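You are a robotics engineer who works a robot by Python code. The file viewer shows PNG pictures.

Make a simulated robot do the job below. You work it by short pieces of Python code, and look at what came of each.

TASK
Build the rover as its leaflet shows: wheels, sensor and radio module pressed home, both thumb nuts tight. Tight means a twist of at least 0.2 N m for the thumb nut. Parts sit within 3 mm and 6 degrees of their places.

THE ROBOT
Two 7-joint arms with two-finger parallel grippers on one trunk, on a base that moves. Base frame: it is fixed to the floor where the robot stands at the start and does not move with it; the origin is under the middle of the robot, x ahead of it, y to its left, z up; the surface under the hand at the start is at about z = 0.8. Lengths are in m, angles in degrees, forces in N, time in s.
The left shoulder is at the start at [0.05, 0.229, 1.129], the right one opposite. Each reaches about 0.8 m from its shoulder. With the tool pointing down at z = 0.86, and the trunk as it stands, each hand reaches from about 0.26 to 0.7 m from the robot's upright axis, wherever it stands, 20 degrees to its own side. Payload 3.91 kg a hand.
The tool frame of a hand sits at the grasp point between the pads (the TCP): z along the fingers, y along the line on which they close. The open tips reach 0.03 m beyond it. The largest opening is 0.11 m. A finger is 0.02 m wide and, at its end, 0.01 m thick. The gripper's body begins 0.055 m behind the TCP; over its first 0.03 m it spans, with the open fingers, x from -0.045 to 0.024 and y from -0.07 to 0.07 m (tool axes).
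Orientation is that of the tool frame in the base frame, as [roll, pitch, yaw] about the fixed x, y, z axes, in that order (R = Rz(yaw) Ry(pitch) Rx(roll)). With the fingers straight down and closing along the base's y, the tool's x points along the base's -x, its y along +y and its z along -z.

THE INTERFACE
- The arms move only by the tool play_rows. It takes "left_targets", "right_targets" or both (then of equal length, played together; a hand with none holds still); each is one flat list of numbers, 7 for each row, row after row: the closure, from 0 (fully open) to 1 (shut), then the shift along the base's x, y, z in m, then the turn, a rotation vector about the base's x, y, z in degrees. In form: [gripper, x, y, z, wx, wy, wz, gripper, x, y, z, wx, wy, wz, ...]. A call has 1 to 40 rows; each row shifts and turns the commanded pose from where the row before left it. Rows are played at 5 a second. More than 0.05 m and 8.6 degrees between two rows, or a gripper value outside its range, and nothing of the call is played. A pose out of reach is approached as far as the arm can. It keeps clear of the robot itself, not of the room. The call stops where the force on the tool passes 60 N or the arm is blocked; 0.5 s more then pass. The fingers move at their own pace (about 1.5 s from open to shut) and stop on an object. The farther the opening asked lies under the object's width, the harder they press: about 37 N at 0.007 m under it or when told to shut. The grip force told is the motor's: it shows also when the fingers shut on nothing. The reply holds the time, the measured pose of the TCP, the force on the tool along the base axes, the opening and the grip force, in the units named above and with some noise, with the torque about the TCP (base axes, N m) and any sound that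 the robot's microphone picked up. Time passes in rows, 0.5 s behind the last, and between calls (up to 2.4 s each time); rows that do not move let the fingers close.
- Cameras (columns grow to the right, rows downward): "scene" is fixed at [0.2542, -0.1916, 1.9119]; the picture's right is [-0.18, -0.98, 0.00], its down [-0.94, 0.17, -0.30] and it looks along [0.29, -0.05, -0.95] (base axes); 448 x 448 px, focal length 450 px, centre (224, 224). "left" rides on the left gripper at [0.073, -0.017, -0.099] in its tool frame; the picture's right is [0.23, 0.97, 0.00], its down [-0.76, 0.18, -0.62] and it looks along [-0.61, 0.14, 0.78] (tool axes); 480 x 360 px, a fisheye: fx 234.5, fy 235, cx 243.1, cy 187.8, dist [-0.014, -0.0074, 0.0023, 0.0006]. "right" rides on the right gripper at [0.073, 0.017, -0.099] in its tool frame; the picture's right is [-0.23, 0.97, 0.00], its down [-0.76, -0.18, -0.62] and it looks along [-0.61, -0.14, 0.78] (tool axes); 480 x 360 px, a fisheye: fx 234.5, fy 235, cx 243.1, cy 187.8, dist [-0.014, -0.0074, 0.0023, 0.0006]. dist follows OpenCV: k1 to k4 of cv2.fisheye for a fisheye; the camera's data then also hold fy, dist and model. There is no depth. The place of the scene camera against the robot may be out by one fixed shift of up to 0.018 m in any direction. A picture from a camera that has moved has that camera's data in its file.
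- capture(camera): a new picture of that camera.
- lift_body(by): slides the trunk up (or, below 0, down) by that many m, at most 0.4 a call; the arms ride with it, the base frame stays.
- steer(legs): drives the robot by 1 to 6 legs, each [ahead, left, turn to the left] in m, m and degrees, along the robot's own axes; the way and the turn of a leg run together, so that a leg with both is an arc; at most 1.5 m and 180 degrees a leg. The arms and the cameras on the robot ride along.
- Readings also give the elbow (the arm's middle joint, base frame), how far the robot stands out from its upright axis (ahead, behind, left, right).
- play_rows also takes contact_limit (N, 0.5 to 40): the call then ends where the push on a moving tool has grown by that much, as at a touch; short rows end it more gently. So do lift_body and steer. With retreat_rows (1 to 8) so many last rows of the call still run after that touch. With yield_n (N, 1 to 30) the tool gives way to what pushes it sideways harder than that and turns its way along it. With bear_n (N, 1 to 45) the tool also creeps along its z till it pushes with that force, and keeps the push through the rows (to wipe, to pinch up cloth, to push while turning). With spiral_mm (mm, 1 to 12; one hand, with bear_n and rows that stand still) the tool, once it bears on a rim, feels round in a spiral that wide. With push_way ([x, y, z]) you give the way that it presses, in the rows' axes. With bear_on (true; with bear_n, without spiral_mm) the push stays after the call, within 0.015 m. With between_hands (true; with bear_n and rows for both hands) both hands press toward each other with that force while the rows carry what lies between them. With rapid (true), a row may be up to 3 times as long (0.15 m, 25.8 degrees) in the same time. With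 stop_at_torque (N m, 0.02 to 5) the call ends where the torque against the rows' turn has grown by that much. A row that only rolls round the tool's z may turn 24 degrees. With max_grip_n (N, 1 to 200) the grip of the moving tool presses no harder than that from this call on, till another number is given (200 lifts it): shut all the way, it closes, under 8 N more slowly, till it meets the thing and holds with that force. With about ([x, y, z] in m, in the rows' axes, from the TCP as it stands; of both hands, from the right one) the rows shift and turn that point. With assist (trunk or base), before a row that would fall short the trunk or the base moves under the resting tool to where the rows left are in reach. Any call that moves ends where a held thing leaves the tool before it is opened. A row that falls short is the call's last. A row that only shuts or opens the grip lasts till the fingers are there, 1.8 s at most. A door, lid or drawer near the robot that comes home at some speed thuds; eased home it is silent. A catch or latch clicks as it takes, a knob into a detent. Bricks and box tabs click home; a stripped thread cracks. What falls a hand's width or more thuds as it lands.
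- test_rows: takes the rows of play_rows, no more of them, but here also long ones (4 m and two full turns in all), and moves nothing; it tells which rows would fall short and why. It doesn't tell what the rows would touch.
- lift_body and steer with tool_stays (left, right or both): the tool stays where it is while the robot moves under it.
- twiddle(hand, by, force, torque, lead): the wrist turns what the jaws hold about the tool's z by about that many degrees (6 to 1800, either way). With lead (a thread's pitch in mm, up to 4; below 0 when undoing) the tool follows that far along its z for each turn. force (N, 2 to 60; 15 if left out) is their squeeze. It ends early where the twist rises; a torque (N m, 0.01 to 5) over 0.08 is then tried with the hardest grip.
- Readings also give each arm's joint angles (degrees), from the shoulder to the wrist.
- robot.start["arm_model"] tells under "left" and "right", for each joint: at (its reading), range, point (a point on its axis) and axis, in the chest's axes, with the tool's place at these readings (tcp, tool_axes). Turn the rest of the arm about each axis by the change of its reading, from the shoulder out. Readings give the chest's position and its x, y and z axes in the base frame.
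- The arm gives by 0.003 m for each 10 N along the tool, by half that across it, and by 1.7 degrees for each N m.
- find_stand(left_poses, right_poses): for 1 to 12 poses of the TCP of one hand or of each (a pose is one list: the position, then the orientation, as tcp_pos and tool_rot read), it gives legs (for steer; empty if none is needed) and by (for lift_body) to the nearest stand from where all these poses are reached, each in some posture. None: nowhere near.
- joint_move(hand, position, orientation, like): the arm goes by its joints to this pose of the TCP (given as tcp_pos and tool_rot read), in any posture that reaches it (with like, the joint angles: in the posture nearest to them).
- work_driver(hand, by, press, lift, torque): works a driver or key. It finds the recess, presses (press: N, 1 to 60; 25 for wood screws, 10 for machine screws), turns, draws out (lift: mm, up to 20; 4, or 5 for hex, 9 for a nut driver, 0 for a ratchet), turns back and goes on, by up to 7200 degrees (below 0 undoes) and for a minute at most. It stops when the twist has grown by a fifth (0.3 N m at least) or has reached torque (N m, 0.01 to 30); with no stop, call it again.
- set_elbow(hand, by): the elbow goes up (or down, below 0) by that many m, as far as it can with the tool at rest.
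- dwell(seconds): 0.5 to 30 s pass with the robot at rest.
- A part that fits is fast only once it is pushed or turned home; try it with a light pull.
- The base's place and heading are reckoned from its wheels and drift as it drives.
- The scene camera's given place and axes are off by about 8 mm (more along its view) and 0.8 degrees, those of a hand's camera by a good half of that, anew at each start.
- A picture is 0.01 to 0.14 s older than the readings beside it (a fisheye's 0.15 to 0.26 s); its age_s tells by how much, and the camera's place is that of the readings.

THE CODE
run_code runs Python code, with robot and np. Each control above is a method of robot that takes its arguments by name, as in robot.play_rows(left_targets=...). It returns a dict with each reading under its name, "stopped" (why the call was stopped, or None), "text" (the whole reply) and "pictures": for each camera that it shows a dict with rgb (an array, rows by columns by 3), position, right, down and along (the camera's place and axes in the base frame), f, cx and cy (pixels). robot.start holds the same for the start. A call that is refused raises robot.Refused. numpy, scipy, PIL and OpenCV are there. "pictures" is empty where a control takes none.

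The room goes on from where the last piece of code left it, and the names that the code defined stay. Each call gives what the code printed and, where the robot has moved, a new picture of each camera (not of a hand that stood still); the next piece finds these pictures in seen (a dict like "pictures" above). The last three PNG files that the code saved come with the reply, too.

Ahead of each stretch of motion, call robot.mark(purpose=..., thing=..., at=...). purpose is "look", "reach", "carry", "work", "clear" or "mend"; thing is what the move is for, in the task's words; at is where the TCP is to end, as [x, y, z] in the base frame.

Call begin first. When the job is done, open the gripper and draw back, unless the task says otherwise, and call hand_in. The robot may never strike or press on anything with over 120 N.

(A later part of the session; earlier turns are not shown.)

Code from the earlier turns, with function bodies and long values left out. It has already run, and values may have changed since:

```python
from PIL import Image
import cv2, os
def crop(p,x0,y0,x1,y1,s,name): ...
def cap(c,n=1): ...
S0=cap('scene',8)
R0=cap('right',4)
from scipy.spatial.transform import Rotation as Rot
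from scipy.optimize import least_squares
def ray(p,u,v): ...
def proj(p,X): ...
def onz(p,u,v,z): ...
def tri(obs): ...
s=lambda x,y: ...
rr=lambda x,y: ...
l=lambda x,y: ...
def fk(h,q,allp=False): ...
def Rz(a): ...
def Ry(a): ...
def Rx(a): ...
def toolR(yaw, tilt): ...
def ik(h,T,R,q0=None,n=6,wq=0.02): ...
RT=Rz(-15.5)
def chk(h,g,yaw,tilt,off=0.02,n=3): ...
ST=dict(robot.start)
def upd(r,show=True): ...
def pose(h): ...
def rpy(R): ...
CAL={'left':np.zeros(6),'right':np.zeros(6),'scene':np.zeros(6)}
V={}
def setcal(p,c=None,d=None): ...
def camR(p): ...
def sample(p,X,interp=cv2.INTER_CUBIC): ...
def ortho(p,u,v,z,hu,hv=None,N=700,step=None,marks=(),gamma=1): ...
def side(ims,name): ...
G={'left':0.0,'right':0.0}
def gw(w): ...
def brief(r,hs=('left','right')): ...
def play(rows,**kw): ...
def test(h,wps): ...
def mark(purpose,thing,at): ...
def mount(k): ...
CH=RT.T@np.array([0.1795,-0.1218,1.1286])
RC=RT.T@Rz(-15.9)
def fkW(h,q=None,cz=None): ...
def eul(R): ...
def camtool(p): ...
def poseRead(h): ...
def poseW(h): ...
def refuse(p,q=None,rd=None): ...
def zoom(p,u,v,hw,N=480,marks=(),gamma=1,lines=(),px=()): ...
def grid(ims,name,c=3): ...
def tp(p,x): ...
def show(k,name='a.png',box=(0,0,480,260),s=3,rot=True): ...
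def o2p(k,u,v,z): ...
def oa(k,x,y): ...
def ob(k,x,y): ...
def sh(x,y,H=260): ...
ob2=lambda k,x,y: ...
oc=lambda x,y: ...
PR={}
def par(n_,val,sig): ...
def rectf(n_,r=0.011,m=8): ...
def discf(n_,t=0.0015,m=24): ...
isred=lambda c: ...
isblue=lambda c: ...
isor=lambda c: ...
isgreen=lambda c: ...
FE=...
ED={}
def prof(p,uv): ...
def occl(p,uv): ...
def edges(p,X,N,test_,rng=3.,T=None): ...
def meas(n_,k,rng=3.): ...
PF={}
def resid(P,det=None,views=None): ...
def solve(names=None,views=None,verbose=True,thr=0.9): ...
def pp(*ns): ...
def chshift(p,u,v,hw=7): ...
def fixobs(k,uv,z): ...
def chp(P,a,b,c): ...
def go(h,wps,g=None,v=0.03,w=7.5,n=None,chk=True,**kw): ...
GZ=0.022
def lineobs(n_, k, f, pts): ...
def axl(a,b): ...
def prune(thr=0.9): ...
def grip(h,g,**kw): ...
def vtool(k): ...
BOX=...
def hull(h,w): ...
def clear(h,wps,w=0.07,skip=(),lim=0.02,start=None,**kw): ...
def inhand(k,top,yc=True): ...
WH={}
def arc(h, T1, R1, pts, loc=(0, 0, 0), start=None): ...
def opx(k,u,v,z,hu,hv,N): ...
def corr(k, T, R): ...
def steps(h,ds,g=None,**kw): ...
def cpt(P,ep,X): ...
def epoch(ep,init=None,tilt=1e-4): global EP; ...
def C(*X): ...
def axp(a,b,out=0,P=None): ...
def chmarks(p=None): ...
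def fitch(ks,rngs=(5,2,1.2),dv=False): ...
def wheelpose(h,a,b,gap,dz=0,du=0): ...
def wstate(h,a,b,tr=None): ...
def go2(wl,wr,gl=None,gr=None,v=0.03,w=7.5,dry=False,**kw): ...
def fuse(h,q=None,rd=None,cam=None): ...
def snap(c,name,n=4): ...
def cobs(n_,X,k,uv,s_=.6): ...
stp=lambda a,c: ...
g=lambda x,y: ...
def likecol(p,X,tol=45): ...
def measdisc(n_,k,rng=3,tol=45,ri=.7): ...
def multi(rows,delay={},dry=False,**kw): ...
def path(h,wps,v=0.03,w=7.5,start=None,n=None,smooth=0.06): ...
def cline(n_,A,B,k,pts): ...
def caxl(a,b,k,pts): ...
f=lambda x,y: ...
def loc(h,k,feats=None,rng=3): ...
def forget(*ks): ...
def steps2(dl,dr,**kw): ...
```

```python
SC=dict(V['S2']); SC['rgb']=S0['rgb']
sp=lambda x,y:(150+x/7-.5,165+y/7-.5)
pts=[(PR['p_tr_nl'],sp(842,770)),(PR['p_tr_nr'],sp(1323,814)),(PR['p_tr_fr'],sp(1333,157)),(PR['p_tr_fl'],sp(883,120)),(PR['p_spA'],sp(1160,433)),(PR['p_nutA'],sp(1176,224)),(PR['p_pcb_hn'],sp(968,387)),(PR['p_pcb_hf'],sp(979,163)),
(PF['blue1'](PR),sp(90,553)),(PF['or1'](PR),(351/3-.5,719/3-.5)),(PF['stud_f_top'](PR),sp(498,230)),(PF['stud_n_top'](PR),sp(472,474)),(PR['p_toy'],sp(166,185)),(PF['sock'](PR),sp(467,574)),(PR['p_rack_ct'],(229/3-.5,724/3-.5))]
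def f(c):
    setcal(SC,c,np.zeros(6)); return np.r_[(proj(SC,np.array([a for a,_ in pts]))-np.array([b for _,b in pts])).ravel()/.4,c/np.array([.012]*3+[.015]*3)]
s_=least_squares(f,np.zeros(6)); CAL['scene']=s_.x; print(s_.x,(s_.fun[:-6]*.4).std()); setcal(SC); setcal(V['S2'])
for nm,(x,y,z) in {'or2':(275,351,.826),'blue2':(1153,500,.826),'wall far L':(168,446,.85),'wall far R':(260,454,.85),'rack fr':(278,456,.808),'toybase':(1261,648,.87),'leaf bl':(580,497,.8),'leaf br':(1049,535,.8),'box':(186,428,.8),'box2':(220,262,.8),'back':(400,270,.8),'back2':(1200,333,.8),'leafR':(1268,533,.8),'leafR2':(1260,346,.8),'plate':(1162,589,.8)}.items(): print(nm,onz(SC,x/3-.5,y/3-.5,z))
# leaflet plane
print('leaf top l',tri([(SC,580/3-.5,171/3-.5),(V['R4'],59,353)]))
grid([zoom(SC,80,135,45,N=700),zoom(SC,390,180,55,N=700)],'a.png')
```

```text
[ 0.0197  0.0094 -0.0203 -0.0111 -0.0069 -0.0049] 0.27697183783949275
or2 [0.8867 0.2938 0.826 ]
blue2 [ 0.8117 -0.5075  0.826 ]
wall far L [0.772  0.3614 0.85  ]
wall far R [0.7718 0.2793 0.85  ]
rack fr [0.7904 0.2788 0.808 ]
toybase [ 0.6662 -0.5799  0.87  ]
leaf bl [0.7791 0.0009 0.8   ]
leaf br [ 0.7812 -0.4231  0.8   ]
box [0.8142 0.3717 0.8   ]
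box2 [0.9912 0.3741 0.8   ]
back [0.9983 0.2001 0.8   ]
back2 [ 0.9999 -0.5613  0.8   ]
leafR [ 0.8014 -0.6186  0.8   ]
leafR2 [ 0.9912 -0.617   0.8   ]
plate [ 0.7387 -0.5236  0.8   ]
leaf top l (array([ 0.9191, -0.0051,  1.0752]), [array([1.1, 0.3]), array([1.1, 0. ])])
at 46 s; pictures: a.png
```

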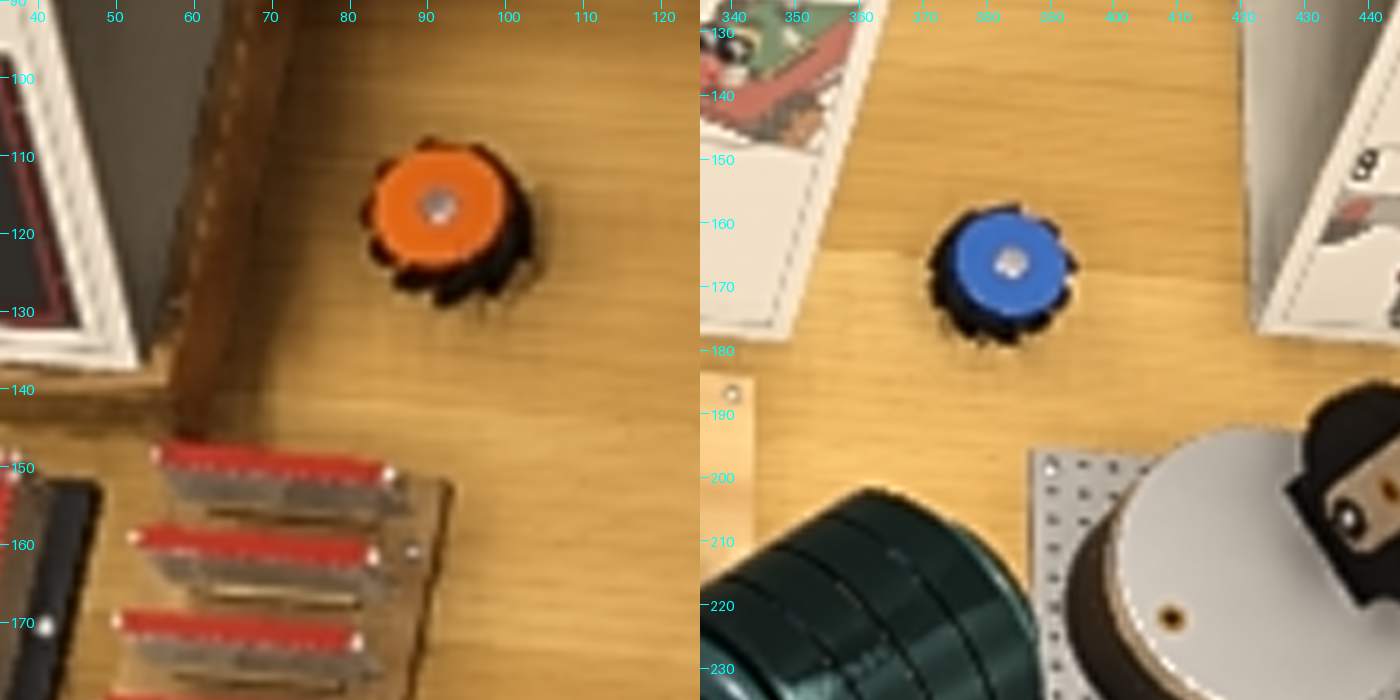

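```python
for k in ('leaf0','leaf1','leaf2'): BOX.pop(k)
for i in range(14): BOX['leaf%d'%i]=(.78+.0099*i,1,-.424,.001,.8,.8+.0196*(i+.5))
BOX.update({'chassis':(.531,.698,-.133,-.042,.8,.862),'studN':(.567,.574,-.093,-.085,.85,.9),'studF':(.655,.663,-.089,-.081,.85,.9),'wnl':(.532,.594,-.045,-.016,.8,.87),'wnr':(.536,.598,-.162,-.133,.8,.87),
'rack':(.536,.778,.278,.39,.8,.85),'mazebox':(.80,1,.358,.9,.8,.87),'mazeleaf':(.80,1.02,.375,.9,.8,1.2),'toyarm':(.604,.73,-.66,-.53,.8,.865),'leafR':(.80,1,-1,-.615,.8,1.1),'wall':(1,1.1,-2,2,0,2)})
_h=hull
def hull(h,w):
    H=_h(h,w); H['body'][:,1]*=max(.06,w/2+.02)/.075; return H
def clear(h,wps,w=0.07,skip=(),lim=0.02,start=None,**kw):
    rows=path(h,wps,v=.008,w=2,start=start); t,R=start or poseW(h); H=hull(h,w); best={}
    for i,r in enumerate(rows):
        t=t+RT.T@r[1:4]; R=Rot.from_rotvec(RT.T@r[4:],degrees=True).as_matrix()@R
        for a,Q in H.items():
            X=t+Q@R.T
            for b,B in BOX.items():
                if b in skip: continue
                B=np.reshape(B,(3,2)); e=np.maximum(B[:,0]-X,X-B[:,1]); d=(np.linalg.norm(np.maximum(e,0),axis=1)+np.minimum(e.max(1),0)).min(); b=b.rstrip('0123456789') if b.startswith('leaf') else b
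                if d<best.get((a,b),(lim,))[0]: best[a,b]=(round(float(d),4),round((i+1)/len(rows),2))
    print('clearance',h,best)
t,R=poseW('left'); wl=[(t-R[:,2]*.045,R)]+arc('left',np.array([.783,-.085,.94]),toolR(5,40),[(.2,.25,.98),(.6,.65,.985)],start=(t-R[:,2]*.045,R))
t,R=poseW('right'); wr=[(t-R[:,2]*.045,R)]+arc('right',np.array([.80,-.33,.985]),toolR(-5,38),[(.3,.3,.97)],start=(t-R[:,2]*.045,R))
clear('left',wl,.082,lim=.03); clear('right',wr,.082,lim=.03); go2(wl,wr,dry=True)
```

```text
clearance left {('finger', 'table'): (0.0263, 0.01), ('finger', 'chassis'): (0.0098, 0.01), ('finger', 'wnl'): (0.0091, 0.01), ('finger', 'leaf'): (0.0218, 1.0)}
clearance right {('finger', 'table'): (0.028, 0.02), ('finger', 'chassis'): (0.0011, 0.02), ('finger', 'wnr'): (0.0083, 0.09), ('body', 'radio'): (0.0271, 0.02), ('finger', 'leaf'): (0.0276, 0.98)}
21 every row is in reach
at 46 s; pictures: scene
```

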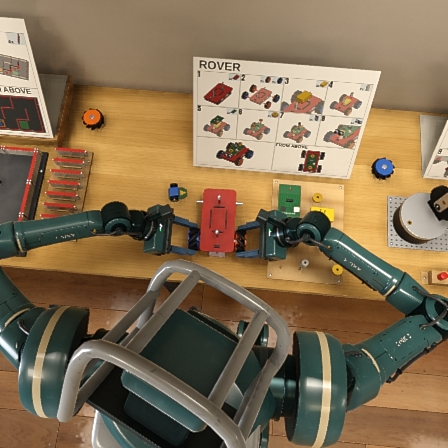

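```python
mark('clear','wheels',wl[0][0])
def row(h,d=(0,0,0),g=None): return [G[h] if g is None else g,*(RT@np.array(d[:3],float)/1000),*(RT@np.array(d[3:] if len(d)>3 else (0,0,0),float))]
play({'left':[row('left',(0,-1.2,0)),row('left',g=gw(.082))],'right':[row('right',(0,1.2,-.3)),row('right',g=gw(.082))]})
mark('look','leaflet',wl[-1][0])
go2(wl,wr)
snap('left','L18',8); snap('right','R13',8)
def leaf(k,s0,s1,v0,v1,N=1400,gamma=1.0,sharp=0):
    sc=N/max(s1-s0,v0-v1); vv,ss=np.meshgrid(np.arange(v0,v1,-1/sc),np.arange(s1,s0,-1/sc)); p=dict(V[k])
    if sharp: p['rgb']=p['rgb']+sharp*(p['rgb']-cv2.GaussianBlur(p['rgb'],(0,0),1.0))
    a=sample(p,np.stack([.78+ss*.451,vv,.80+ss*.892],-1),cv2.INTER_LANCZOS4); return Image.fromarray((255*(a/255)**gamma).astype(np.uint8))
leaf('L18',0,.2,0,-.42).save('a.png'); leaf('R13',0,.28,-.1,-.43,sharp=1.5).save('b.png'); leaf('L18',0,.1,-.05,-.17,N=1100,gamma=.8).save('c.png')
```

```text
t 46.9 stopped: None
  > left joints allow a turn about the tool's z of: [140.0, -200.0]
  > right joints allow a turn about the tool's z of: [220.0, -120.0]
  left [ 0.564  -0.0061  0.8528] yaw/tilt/roll [ 92.7 -48.1   0.3] F [-0.7  0.3  0.2] T [0.01 0.01 0.01] open 0.0816 0.1 q [65.9, 55.1, -92.6, 120.7, -88.5, 34.3, -33.8] cz 1.1281
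  right [ 0.569  -0.1643  0.8541] yaw/tilt/roll [-88.  -45.1  -0.1] F [-0.6  0.6  0.1] T [0.02 0.01 0.02] open 0.0821 0.2 q [46.5, 54.8, -66.3, 117.8, -87.2, 53.7, -44.6] cz 1.1281
t 51.9 stopped: None
  > left joints allow a turn about the tool's z of: [90.0, -290.0]
  > right joints allow a turn about the tool's z of: [330.0, -50.0]
  left [ 0.7824 -0.0847  0.9403] yaw/tilt/roll [ 5.3 39.9 -0.1] F [ 0.5 -0.4  0.8] T [-0.05 -0.02  0.03] open 0.0816 0.0 q [98.4, 7.3, -108.7, 84.3, -121.5, 70.8, -86.8] cz 1.1283
  right [ 0.7985 -0.3282  0.9843] yaw/tilt/roll [-5.1 37.6 -0. ] F [ 1.   0.1 -0.1] T [ 0.02 -0.01 -0.02] open 0.0821 0.1 q [79.9, 49.3, -75.3, 98.2, -125.6, 75.0, -125.6] cz 1.1283
at 52 s; pictures: scene, right, left, a.png, b.png, c.png
```

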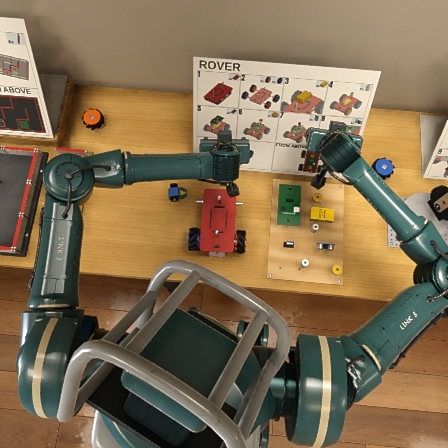

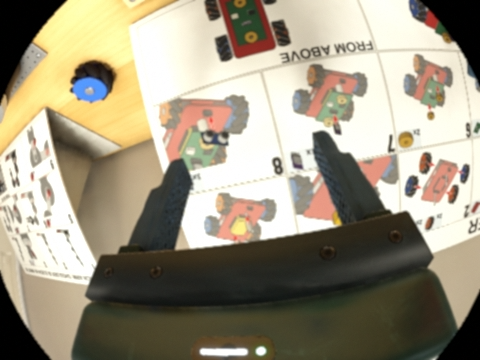

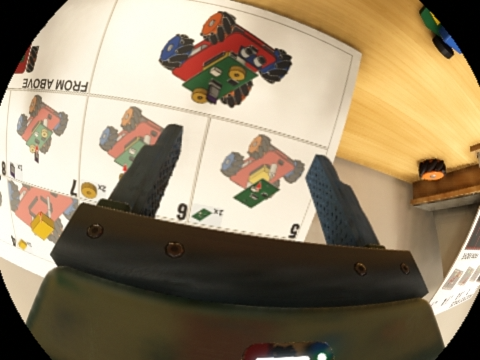

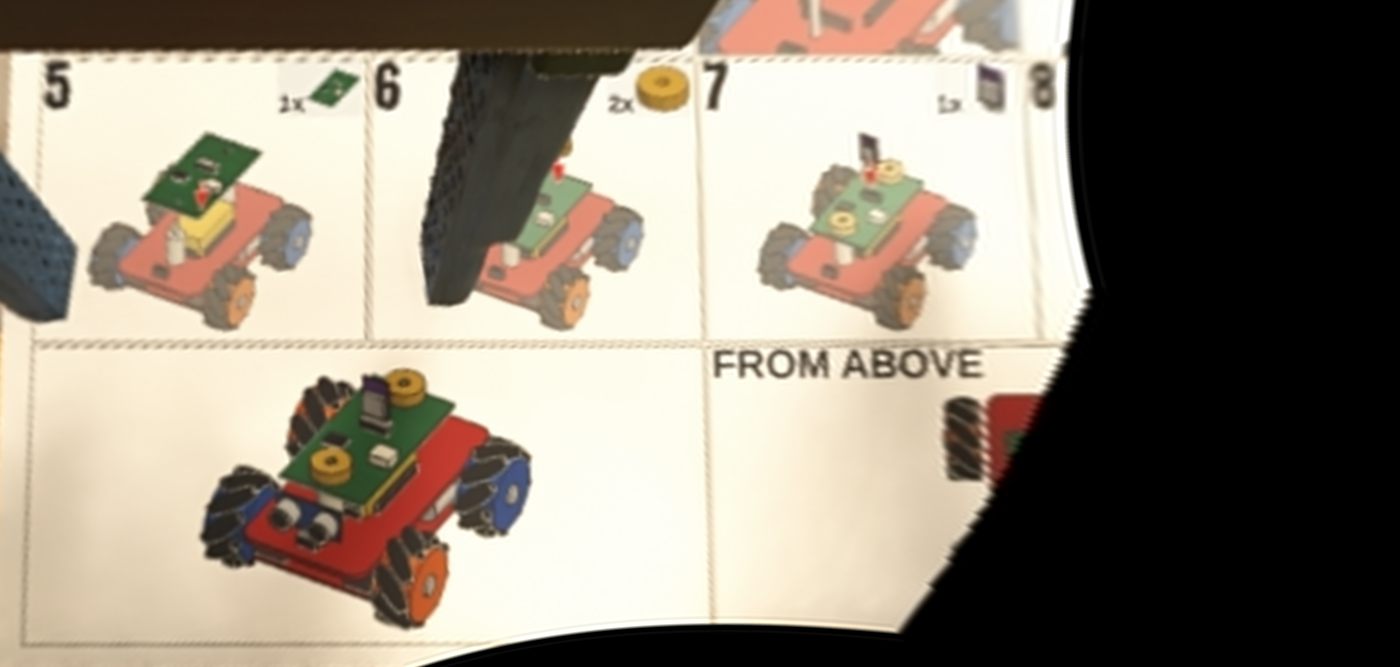

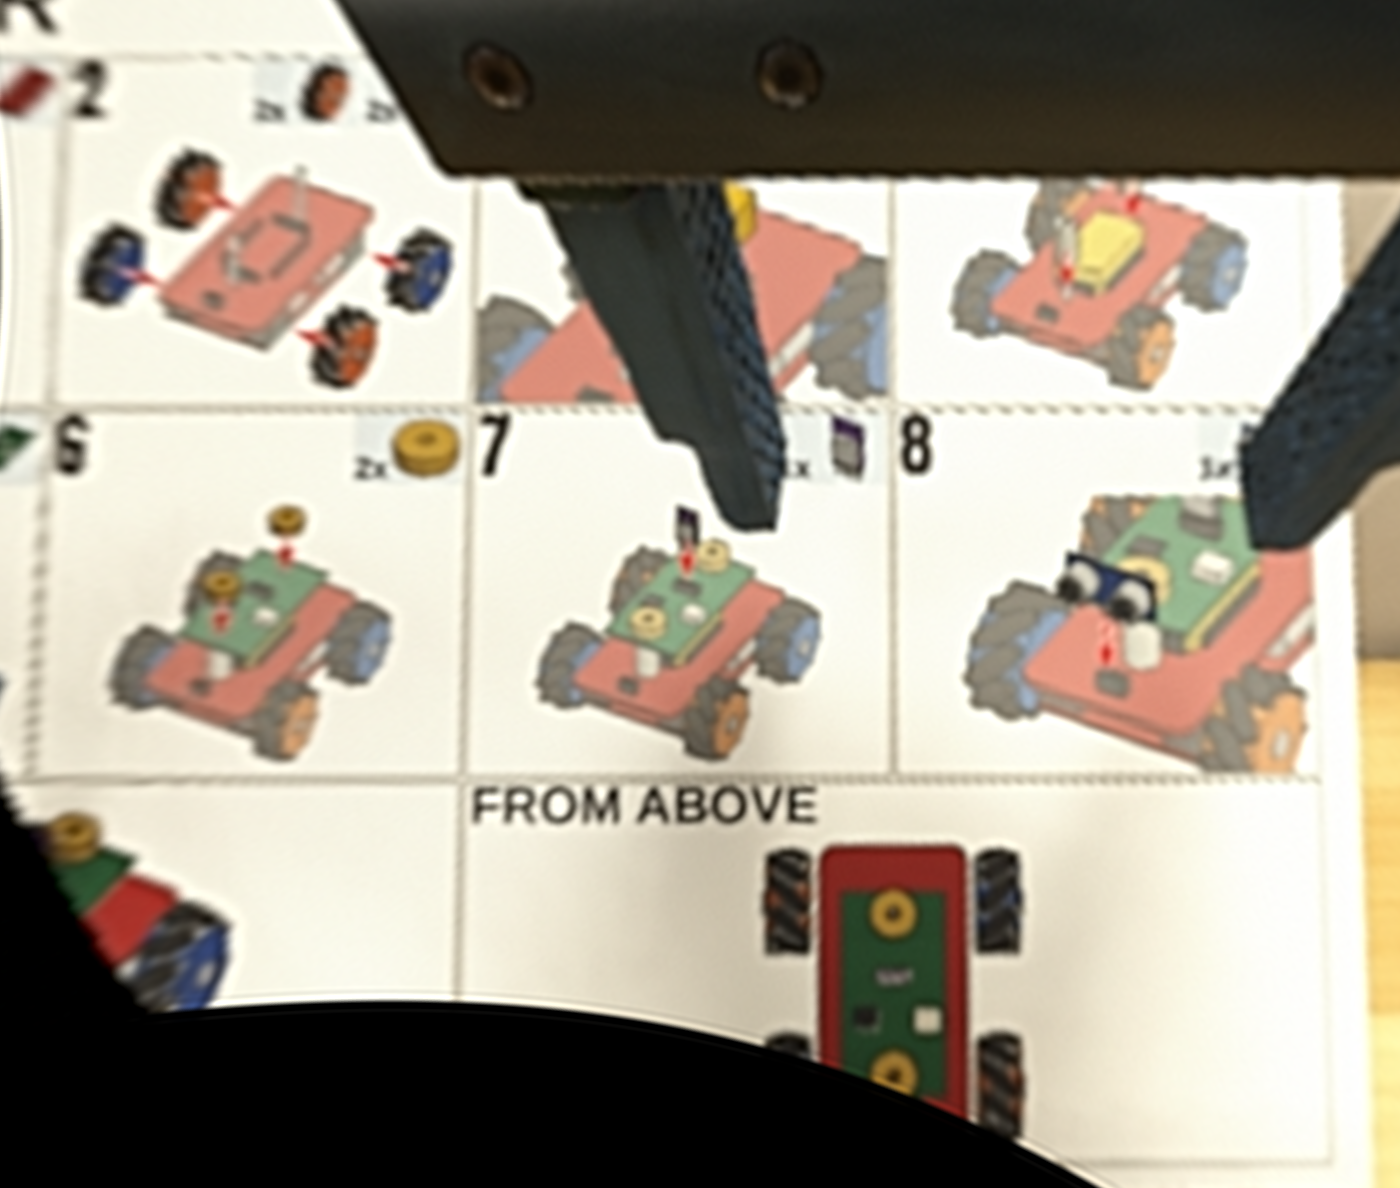

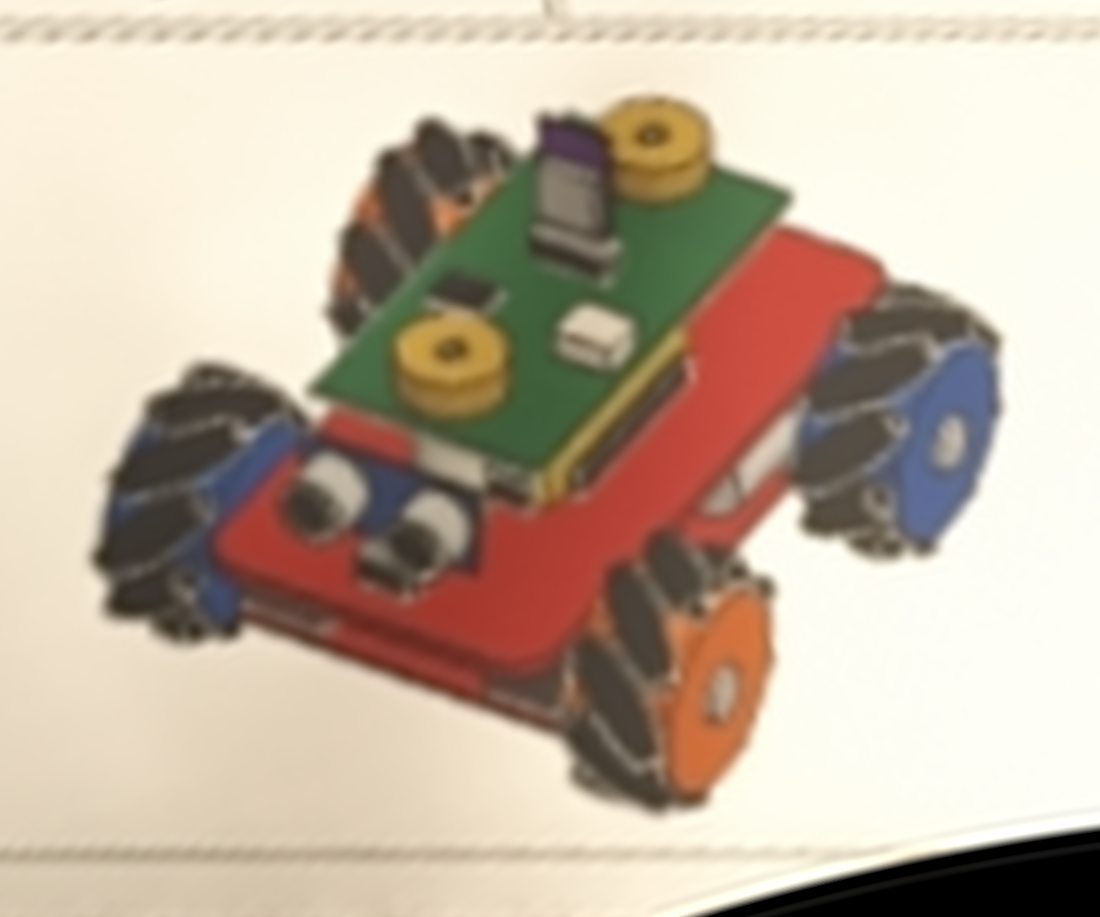

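```python
par('d_or2',[.8867,.2938,.825,.023],np.array([.004,.004,.0005,.0001])); par('d_blue2',[.8117,-.5075,.825,.023],np.array([.004,.004,.0005,.0001]))
for r_ in (3,1.5):
    measdisc('d_or2','L18',r_); measdisc('d_blue2','R13',r_); measdisc('d_blue2','R1',r_); measdisc('d_blue2','R3',r_)
    solve(['d_or2','d_blue2','dv_L18','dv_R13'],['L18','R13','R1','R3'])
pp('d_or2','d_blue2','dv_L18','dv_R13')
grid([zoom(V[k],*proj(V[k],PR[n_][:3]),hw,marks=FE['t'+n_][0](PR,V[k]['p0'])[0],gamma=.7,N=700) for k,n_,hw in (('L18','d_or2',45),('R13','d_blue2',30))],'a.png')
RgL=toolR(45,40); TgL=np.array([*PR['d_or2'][:2],.816])-RgL[:,2]*GZ
RgR=toolR(-12,38); TgR=np.array([*PR['d_blue2'][:2],.816])-RgR[:,2]*GZ
wl=[((.775,.07,.955),toolR(15,40)),((.85,.25,.915),RgL),(TgL+[0,0,.022],RgL)]
wr=[((.78,-.44,.98),toolR(-10,38)),((.793,-.50,.935),RgR),(TgR+[0,0,.022],RgR)]
clear('left',wl+[(TgL,RgL)],.082,lim=.035); clear('right',wr+[(TgR,RgR)],.082,lim=.035); go2(wl,wr,dry=True)
q,e=ik('right',RC.T@(TgR-CH),RC.T@RgR,ST['right_joint angles'],n=1); print(q,fk('right',q,True)[2]@RC.T+CH)
```

```text
rms 0.51 n 276
{}
rms 0.51 n 276
{}
dv_L18 [ 0.1 -0.2  0.1  0.4  0.  -0.3] +- [0.8 0.7 0.8 1.2 1.2 1.1]
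dv_R13 [-0.1  0.7 -0.1 -0.3 -0.1 -0.4] +- [0.6 0.5 0.6 1.1 1.1 1.1]
d_or2 [885.7 291.3 825.1  23.1] +- [1.5 2.3 0.5 0.1]
d_blue2 [ 811.4 -507.7  825.3   22.8] +- [0.5 0.5 0.4 0.1]
clearance left {('finger', 'leaf'): (0.0225, 0.02), ('finger', 'mazebox'): (0.0209, 1.0), ('finger', 'table'): (0.0034, 0.98), ('finger', 'rack'): (0.0249, 0.98), ('body', 'rack'): (0.0191, 0.98)}
clearance right {('finger', 'leaf'): (0.0142, 1.0), ('finger', 'toyarm2'): (0.0213, 0.9), ('body', 'toyarm2'): (0.0253, 0.9), ('finger', 'toyarm'): (0.0111, 0.97), ('body', 'toyarm'): (0.0038, 0.95), ('finger', 'table'): (0.0035, 0.97), ('body', 'leaf'): (0.0268, 0.97)}
18 every row is in reach
[  62.   61.  -76.   81. -128.   47. -135.] [[ 0.2544 -0.2343  1.1286]
 [ 0.2539 -0.2987  1.1286]
 [ 0.2932 -0.3804  1.1074]
 [ 0.402  -0.5615  1.0543]
 [ 0.4961 -0.5495  1.0295]
 [ 0.6841 -0.484   0.9849]
 [ 0.7171 -0.4915  0.9416]]
at 52 s; pictures: scene, a.png
```

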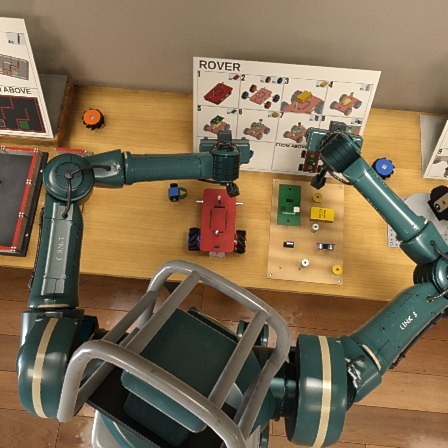

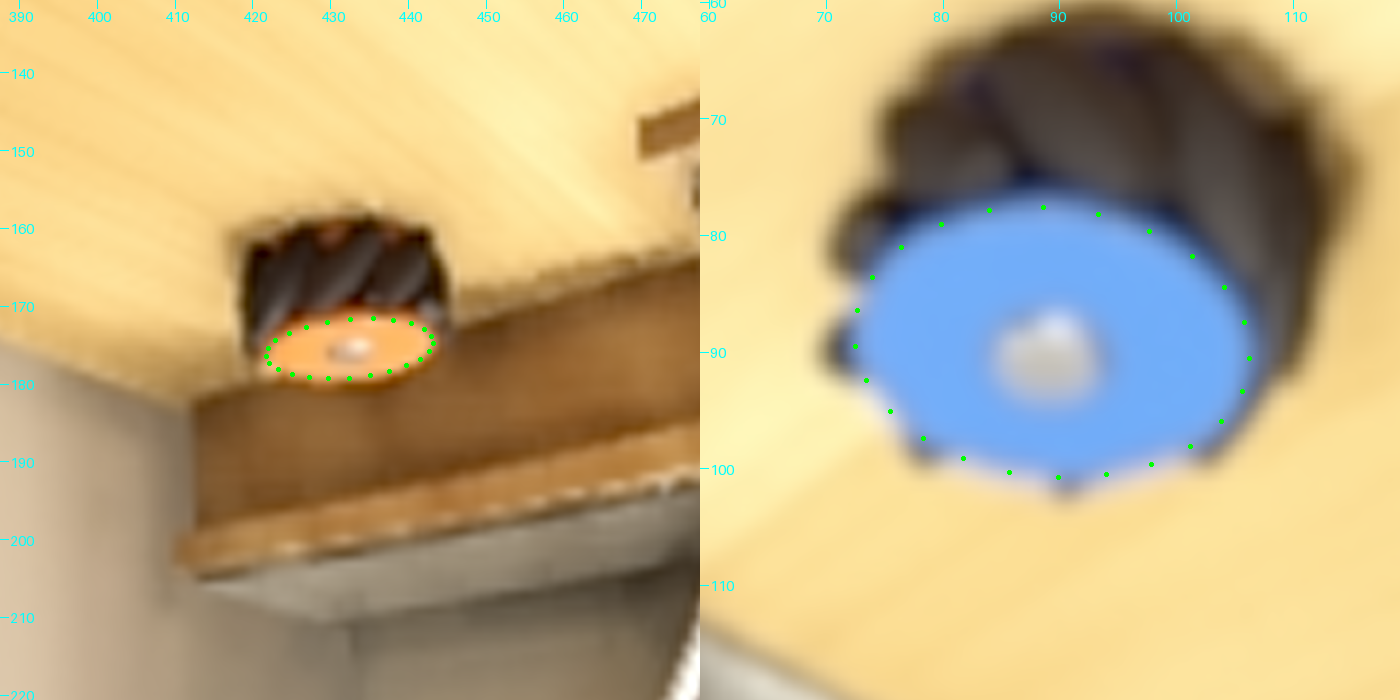

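```python
print(tri([(SC,436,207),(V['L1'],5,130)]), tri([(SC,409,222),(V['R1'],153,159)]))
R0w=dict(R0); R0w['cam']='right'; R0w['p0']=RT.T@R0['position']+[-.009,-.005,0]; R0w['R0']=RT.T@camR(R0); setcal(R0w,None,np.zeros(6))
print(tri([(SC,436,207),(R0w,101,185)]))
print([onz(SC,x,y,.852) for x,y in ((399,218),(421,192),(420,238))])
grid([zoom(V['R1'],130,200,80,N=700,gamma=.6,lines=[[(.70,-.64,z) for z in np.linspace(.85,1.2,10)]]),zoom(V['L1'],45,140,60,N=700,gamma=.6,lines=[[(.70,-.64,z) for z in np.linspace(.85,1.2,10)]])],'a.png')
```

```text
(array([ 0.6702, -0.5946,  0.9264]), [array([0., 0.]), array([0. , 0.1])]) (array([ 0.6483, -0.5551,  0.865 ]), [array([0. , 0.1]), array([0.1, 0.1])])
(array([ 0.6667, -0.601 ,  0.9243]), [array([2.4, 2. ]), array([2.5, 1.6])])
[array([ 0.6613, -0.5355,  0.852 ]), array([ 0.7362, -0.5922,  0.852 ]), array([ 0.614 , -0.5861,  0.852 ])]
at 52 s; pictures: a.png
```

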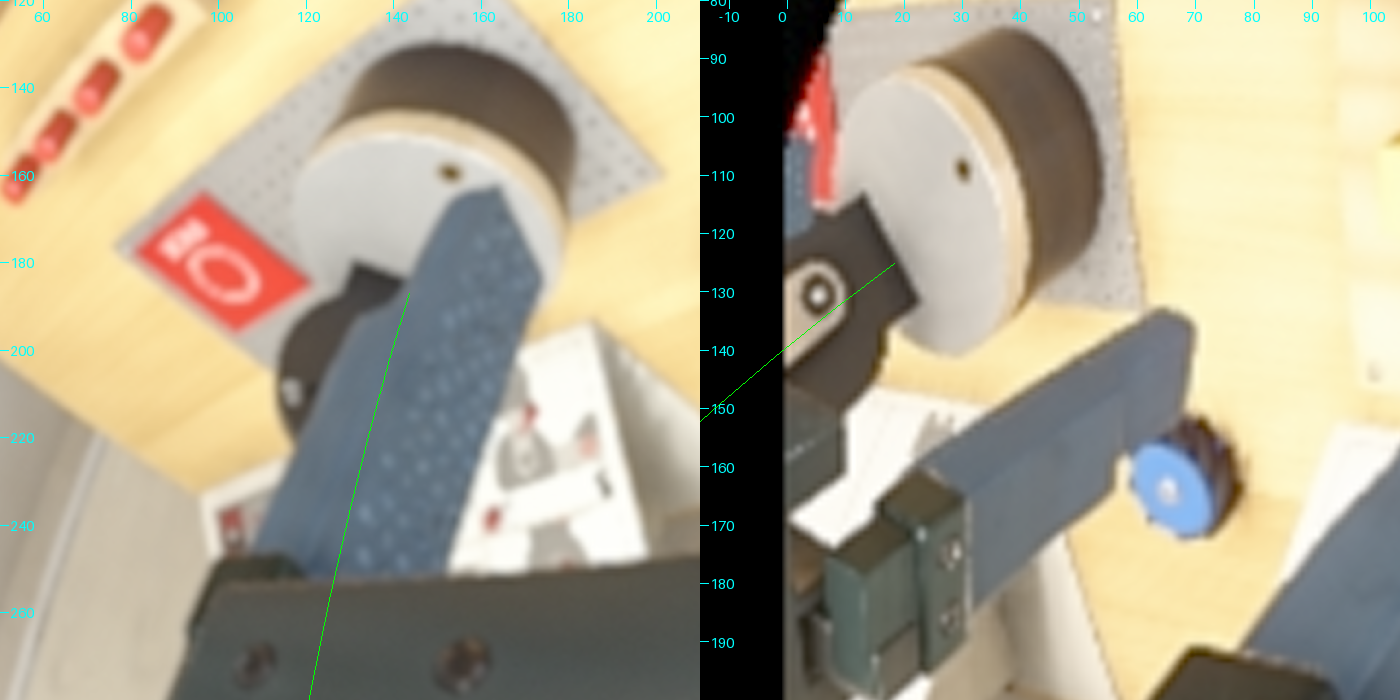

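```python
BOX['toyarm']=(.645,.695,-.66,-.53,.8,.866); BOX['toyarmb']=(.625,.715,-.66,-.54,.8,.866); BOX['toyarmc']=(.61,.732,-.66,-.558,.8,.866); BOX['toyarm2']=(.63,.72,-.68,-.57,.8,1.3)
RgR=toolR(-27,38); TgR=np.array([*PR['d_blue2'][:2],.816])-RgR[:,2]*GZ
wr=[((.775,-.43,.975),toolR(-18,38)),((.795,-.496,.92),RgR),(TgR+[0,0,.018],RgR)]
wl[-1]=(TgL+[0,0,.018],RgL)
clear('right',wr+[(TgR,RgR)],.078,lim=.035)
mark('reach','wheels',TgL)
go2(wl,wr,gr=gw(.078))
snap('left','L19'); snap('right','R14')
for r_ in (4,1.5):
    measdisc('d_or2','L19',r_); measdisc('d_blue2','R14',r_)
    solve(['d_or2','d_blue2','dv_L18','dv_R13','dv_L19','dv_R14'],['L18','R13','R1','R3','L19','R14'])
pp('d_or2','d_blue2','dv_L19','dv_R14')
grid([zoom(V[k],*proj(V[k],PR[n_][:3]),hw,marks=FE['t'+n_][0](PR,V[k]['p0'])[0],px=ED['t'+n_,k][:,1:3],gamma=.7,N=700) for k,n_,hw in (('L19','d_or2',55),('R14','d_blue2',55))],'a.png')
```

```text
clearance right {('finger', 'leaf'): (0.0074, 1.0), ('finger', 'toyarmc'): (0.0181, 0.92), ('body', 'leaf'): (0.0183, 0.97), ('finger', 'toyarm2'): (0.034, 0.92), ('finger', 'table'): (0.0035, 0.97), ('finger', 'toyarmb'): (0.0161, 1.0), ('body', 'toyarmb'): (0.0135, 1.0), ('body', 'toyarmc'): (0.0226, 1.0), ('body', 'toyarm'): (0.0234, 1.0)}
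t 55.8 stopped: None
  > left joints allow a turn about the tool's z of: [90.0, -280.0]
  > right joints allow a turn about the tool's z of: [320.0, -60.0]
  left [0.8741 0.2803 0.8502] yaw/tilt/roll [44.8 40.  -0.1] F [-0.8  0.2  0.4] T [ 0.02 -0.03  0.01] open 0.0816 0.0 q [88.1, 31.3, -115.4, 60.2, -122.2, 60.6, -87.4] cz 1.1295
  right [ 0.8001 -0.5028  0.8522] yaw/tilt/roll [-26.3  38.2  -0.8] F [-0.5 -0.  -0.7] T [-0.04 -0.01  0.03] open 0.0782 0.1 q [65.9, 57.8, -78.3, 82.8, -136.1, 59.0, -116.3] cz 1.1295
rms 0.51 n 319
{}
rms 0.51 n 318
{}
d_or2 [885.1 291.2 825.1  23.1] +- [0.8 0.9 0.4 0.1]
d_blue2 [ 811.6 -507.8  825.2   22.8] +- [0.4 0.4 0.4 0.1]
dv_L19 [-0.2 -0.1  0.1  0.3 -0.   0.1] +- [0.6 0.5 0.8 1.2 1.2 1.2]
dv_R14 [-0.8  0.1 -0.5 -0.2 -0.2  0. ] +- [0.3 0.3 0.6 1.2 1.2 1.2]
at 56 s; pictures: scene, right, left, a.png
```

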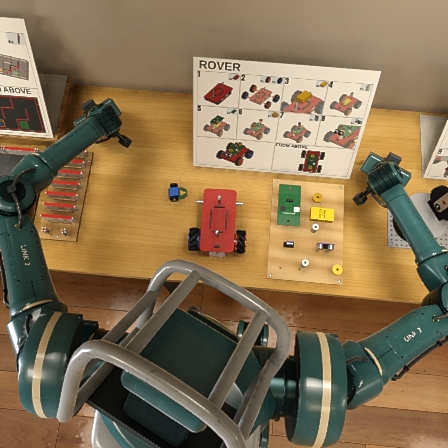

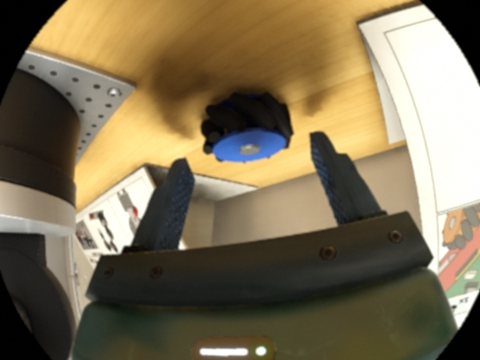

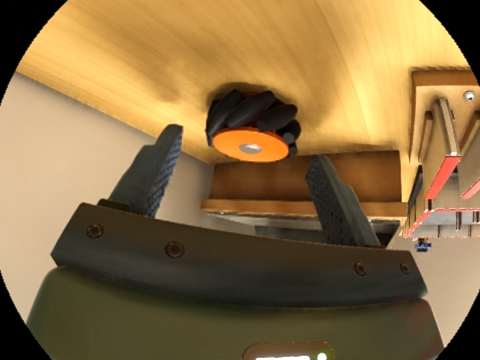

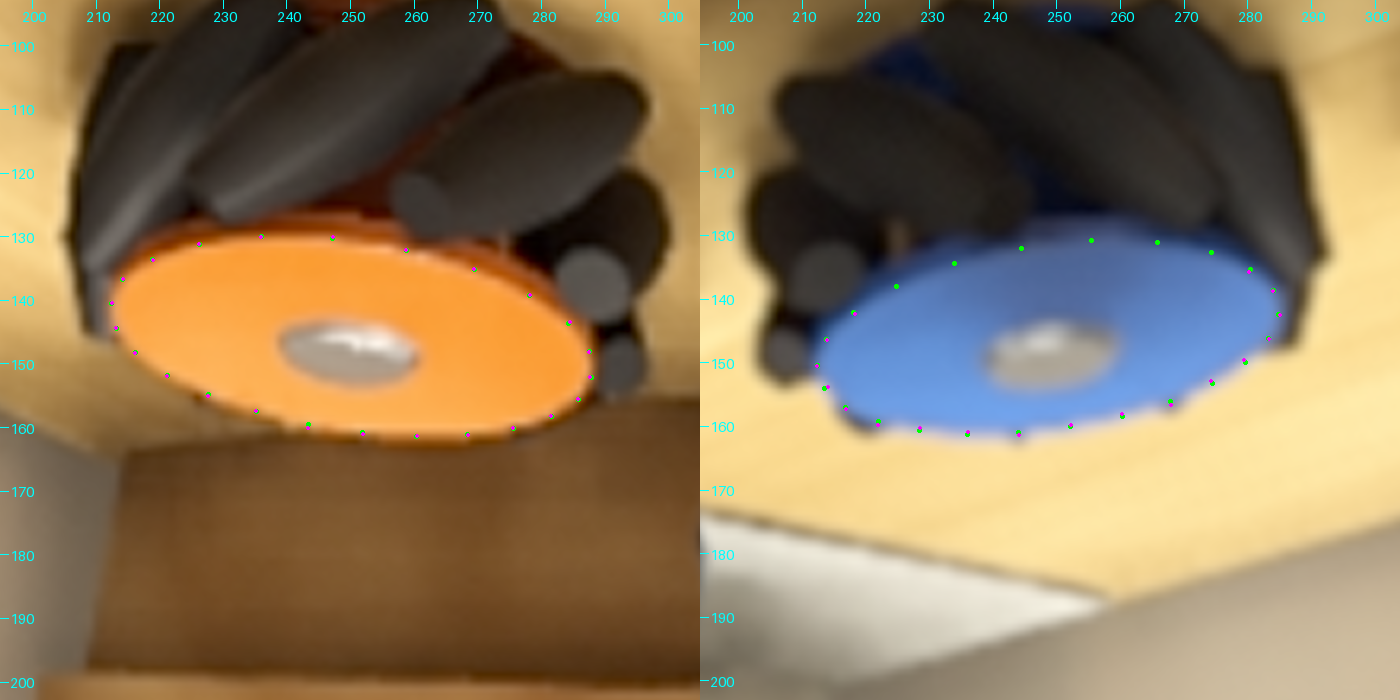

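```python
TgL=np.array([*PR['d_or2'][:2],.8165])-RgL[:,2]*GZ; TgR=np.array([*PR['d_blue2'][:2],.8165])-RgR[:,2]*GZ
rl=path('left',[corr('L19',TgL,RgL)],n=4); rr_=path('right',[corr('R14',TgR,RgR)],n=4)
multi({'left':np.r_[rl,[row('left',g=1)]],'right':np.r_[rr_,[row('right',g=1)]]})
snap('left','L20'); snap('right','R15')
def heldwheel(h,k,n_):
    par('d_tmp',PR[n_],np.array([.001,.001,.002,1e-5])); FE.pop('td_tmp',0)
    for r_ in (3,1.2): measdisc('d_tmp',k,r_,35); solve(['d_tmp'],[k],verbose=False)
    print(PR['d_tmp']-PR[n_],inhand(k,PR['d_tmp'][:3],False)); WH[h]=inhand(k,PR['d_tmp'][:3])
    im=zoom(V[k],250,160,55,marks=FE['td_tmp'][0](PR,V[k]['p0'])[0],px=ED['td_tmp',k][:,1:3],gamma=.7,N=700); ED.pop(('td_tmp',k)); PR.pop('d_tmp'); return im
grid([heldwheel('left','L20','d_or2'),heldwheel('right','R15','d_blue2')],'a.png')
epoch('c',[.615,-.087,.043]); snap('scene','S3',6)
def fitscene(k):
    for r_ in (2,1.2):
        meas('c_'+EP,k,r_); E=ED.pop(('c_'+EP,k))
        def f(x):
            P=dict(PR); P['cp_'+EP]=np.r_[x,0,0,0]; X,_=FE['c_'+EP][0](P,V[k]['position']); return ((proj(V[k],X[E[:,0].astype(int)])-E[:,1:3])*E[:,3:]).sum(1)
        s_=least_squares(f,PR['cp_'+EP][:3],loss='soft_l1',f_scale=.3,x_scale=[1e-3,1e-3,1e-2]); PR['cp_'+EP][:3]=s_.x
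    print(len(E),s_.x,s_.fun.std())
fitscene('S3')
TL,RL=wheelpose('left',1,1,0.024,dz=0.003); TR,RR=wheelpose('right',1,-1,0.024,dz=0.004)
wl=arc('left',TL,RL,[(0,.0,.84),(.12,.08,.885),(.5,.5,.905),(.9,.92,.88)],(0,0,GZ))
t,R=poseW('right'); st=(t+[-.02,.005,.06],R)
wr=[(t+[0,0,.025],R),st]+arc('right',TR,RR,[(.35,.2,1.09),(.75,.5,1.12),(.95,.8,1.09),(1,1,1.01)],(0,0,-.19),start=st)
_h2=hull
HELD={}
def hull(h,w):
    H=_h2(h,w)
    if h in HELD: H['held']=HELD[h]
    return H
for h in WH:
    c,d=WH[h]; e=np.cross([0,1,0],d); HELD[h]=np.array([c+d*s_+.03*(np.cos(a)*np.array([0,1,0])+np.sin(a)*e) for s_ in (0,.025) for a in np.arange(0,6.3,.4)])
clear('left',wl,.06,lim=.03); clear('right',wr,.06,lim=.03); go2(wl,wr,dry=True)
```

```text
t 57.9 stopped: None
  > left_mean force: [0.2, -0.02, -0.05]
  > right_mean force: [-0.03, 0.05, 0.1]
  > left joints allow a turn about the tool's z of: [90.0, -280.0]
  > right joints allow a turn about the tool's z of: [320.0, -60.0]
  left [0.8755 0.2813 0.8334] yaw/tilt/roll [45.3 40.  -0.1] F [ 0.2  0.5 -0.2] T [-0.02  0.    0.03] open 0.0588 37.4 q [86.0, 30.0, -115.5, 57.4, -122.5, 59.1, -87.0] cz 1.1295
  right [ 0.8    -0.5012  0.8336] yaw/tilt/roll [-27.3  38.    0.6] F [-0.  -0.2 -0.8] T [ 0.01 -0.03 -0.02] open 0.0576 36.9 q [64.0, 57.1, -78.5, 81.4, -137.0, 56.3, -114.9] cz 1.1295
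rms 0.38 n 19
rms 0.38 n 19
[-0.0001 -0.      0.0004  0.    ] (array([-0.0055,  0.0002,  0.0147]), array([0.6426, 0.    , 0.7662]))
rms 0.86 n 11
rms 0.42 n 9
[ 0.0005  0.0004  0.0005 -0.    ] (array([-0.0057, -0.0001,  0.0147]), array([0.6164, 0.    , 0.7874]))
35 [ 0.6152 -0.085   0.03  ] 0.24096036782697375
clearance left {('finger', 'table'): (0.0062, 0.02), ('finger', 'mazebox'): (0.0287, 0.03), ('body', 'rack'): (0.021, 0.02), ('held', 'table'): (0.0029, 0.02), ('held', 'toy'): (-0.0079, 0.97), ('finger', 'toy'): (0.003, 1.0)}
clearance right {('finger', 'table'): (0.0057, 0.01), ('finger', 'leaf'): (0.0161, 0.01), ('finger', 'toyarmb'): (0.0233, 0.01), ('finger', 'toyarmc'): (0.0274, 0.12), ('body', 'toyarm'): (0.0245, 0.01), ('body', 'leaf'): (0.0187, 0.01), ('body', 'toyarmb'): (0.0139, 0.01), ('body', 'toyarmc'): (0.0235, 0.01), ('held', 'table'): (0.0025, 0.01), ('held', 'leaf'): (0.0257, 0.23), ('finger', 'pcb'): (0.028, 0.99), ('body', 'pcb'): (0.0252, 0.99), ('body', 'radio'): (0.0281, 0.99)}
21 every row is in reach
at 58 s; pictures: scene, right, left, a.png
```

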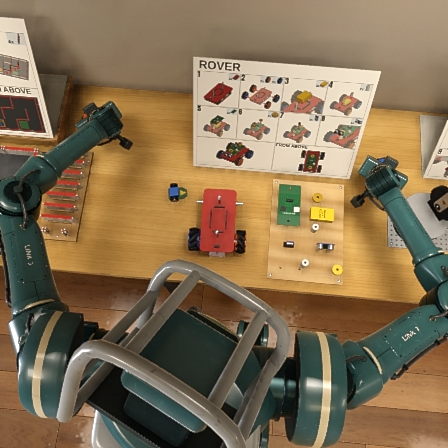

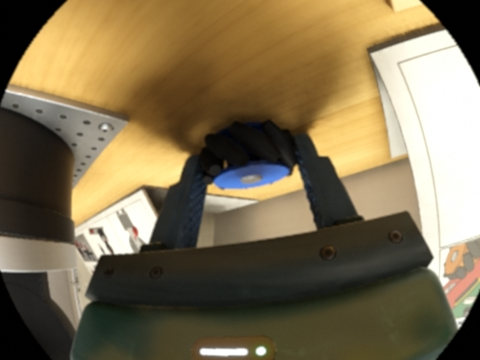

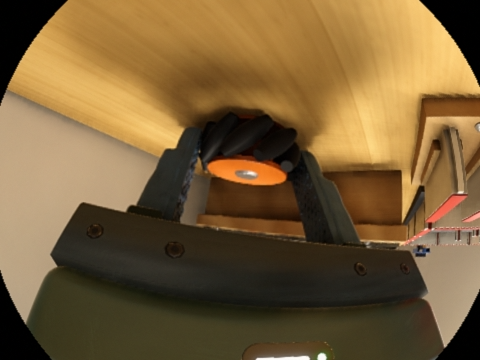

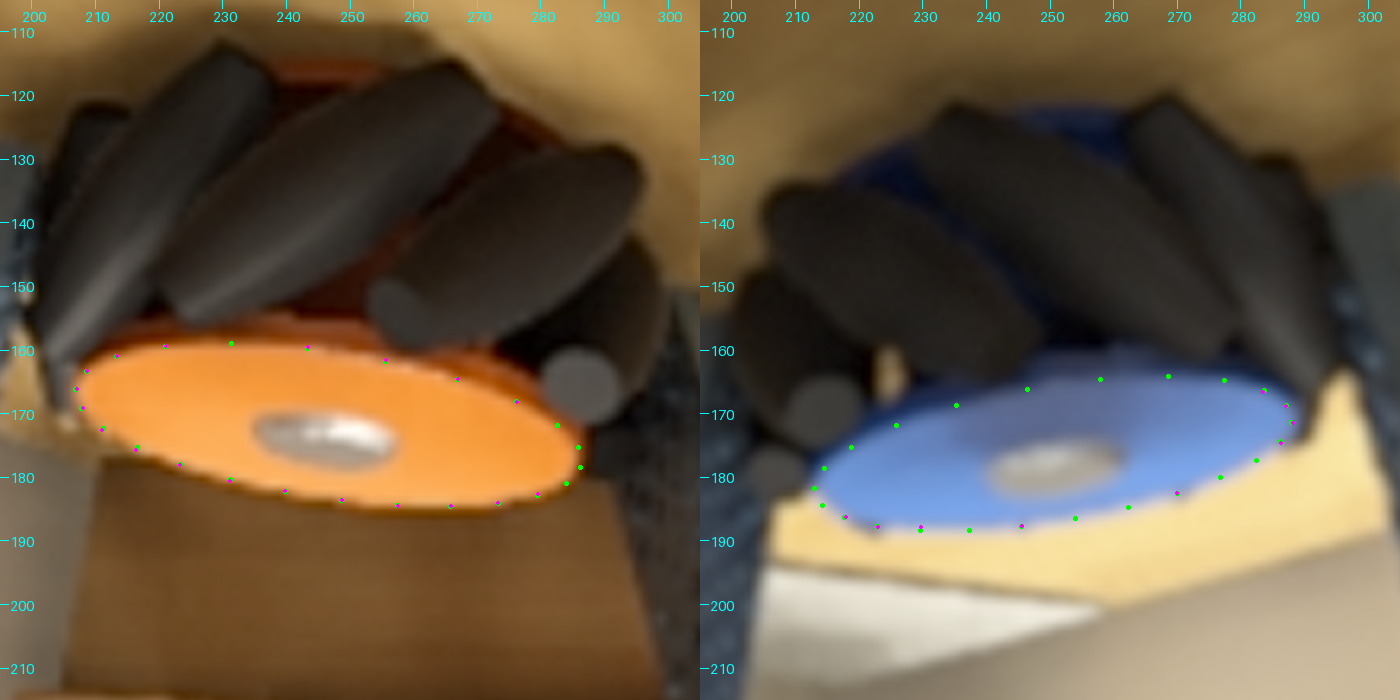

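```python
BOX['toy']=(.664,.718,.027,.055,.8,.823); BOX['toyb']=(.672,.712,.003,.03,.8,.809)
TL,RL=wheelpose('left',1,1,0.016,dz=0.012); TR,RR=wheelpose('right',1,-1,0.018,dz=0.005)
wl=arc('left',TL,RL,[(0,.0,.84),(.12,.08,.885),(.5,.5,.91),(.93,.95,.885)],(0,0,GZ))
wr=[(t+[0,0,.025],R),st]+arc('right',TR,RR,[(.35,.2,1.09),(.75,.5,1.12),(.95,.8,1.09),(1,1,1.01)],(0,0,-.19),start=st)
clear('left',wl,.06,lim=.02); clear('right',wr,.06,lim=.02)
mark('carry','wheels',wheelpose('left',1,1,-.014)[0])
go2(wl,wr)
snap('left','L21'); snap('right','R16')
fitch(['L21','R16'],(5,3,1.5),dv=True); pp('dv_L21','dv_R16')
wstate('left',1,1,vtool('L21')); wstate('right',1,-1,vtool('R16'))
side([ortho(V['L21'],0.63,-0.06,0.838,0.1,0.07,N=1000,marks=chmarks(V['L21'])),ortho(V['R16'],0.63,-0.12,0.838,0.1,0.07,N=1000,marks=chmarks(V['R16']))],'a.png')
```

```text
clearance left {('finger', 'table'): (0.0062, 0.02), ('held', 'table'): (0.0029, 0.02), ('held', 'toy'): (0.0076, 0.95), ('held', 'toyb'): (0.0127, 1.0)}
clearance right {('finger', 'table'): (0.0057, 0.01), ('finger', 'leaf'): (0.0161, 0.01), ('body', 'leaf'): (0.0187, 0.01), ('body', 'toyarmb'): (0.0139, 0.01), ('held', 'table'): (0.0025, 0.01)}
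t 62.4 stopped: None
  > left joints allow a turn about the tool's z of: [110.0, -280.0]
  > right joints allow a turn about the tool's z of: [290.0, -100.0]
  left [0.6633 0.0243 0.8647] yaw/tilt/roll [ 91.5 -50.1  -0.1] F [ 0.4  0.2 -0.7] T [0.03 0.03 0.  ] open 0.0588 36.8 q [70.2, 50.4, -89.5, 99.2, -61.8, 42.8, -60.9] cz 1.1288
  right [ 0.6692 -0.1931  0.8556] yaw/tilt/roll [-88.5 -51.8  -0.3] F [0.1 0.5 0.1] T [ 0.   -0.01  0.01] open 0.0576 36.4 q [49.4, 47.1, -61.0, 92.7, -70.3, 60.8, -66.3] cz 1.1288
rms 1.81 n 63
rms 1.65 n 65
rms 1.06 n 60
cp_c [615.8 -84.7  38.    0.    0.    0. ] +- [0.6 0.6 3.  0.  0.1 0.1]
dv_L21 [-0.3  0.1  0.1 -0.2 -0.2  0.4] +- [0.6 0.6 0.3 1.1 1.1 1.2]
dv_R16 [-0.3  0.2 -0.2 -0.4 -0.  -0.5] +- [0.6 0.6 0.3 1.1 1.1 1.2]
left mouth - tip (mm) [ 0.7 15.2 12.4]
right mouth - tip (mm) [ -1.4 -18.4   3.8]
at 62 s; pictures: scene, right, left, a.png
```

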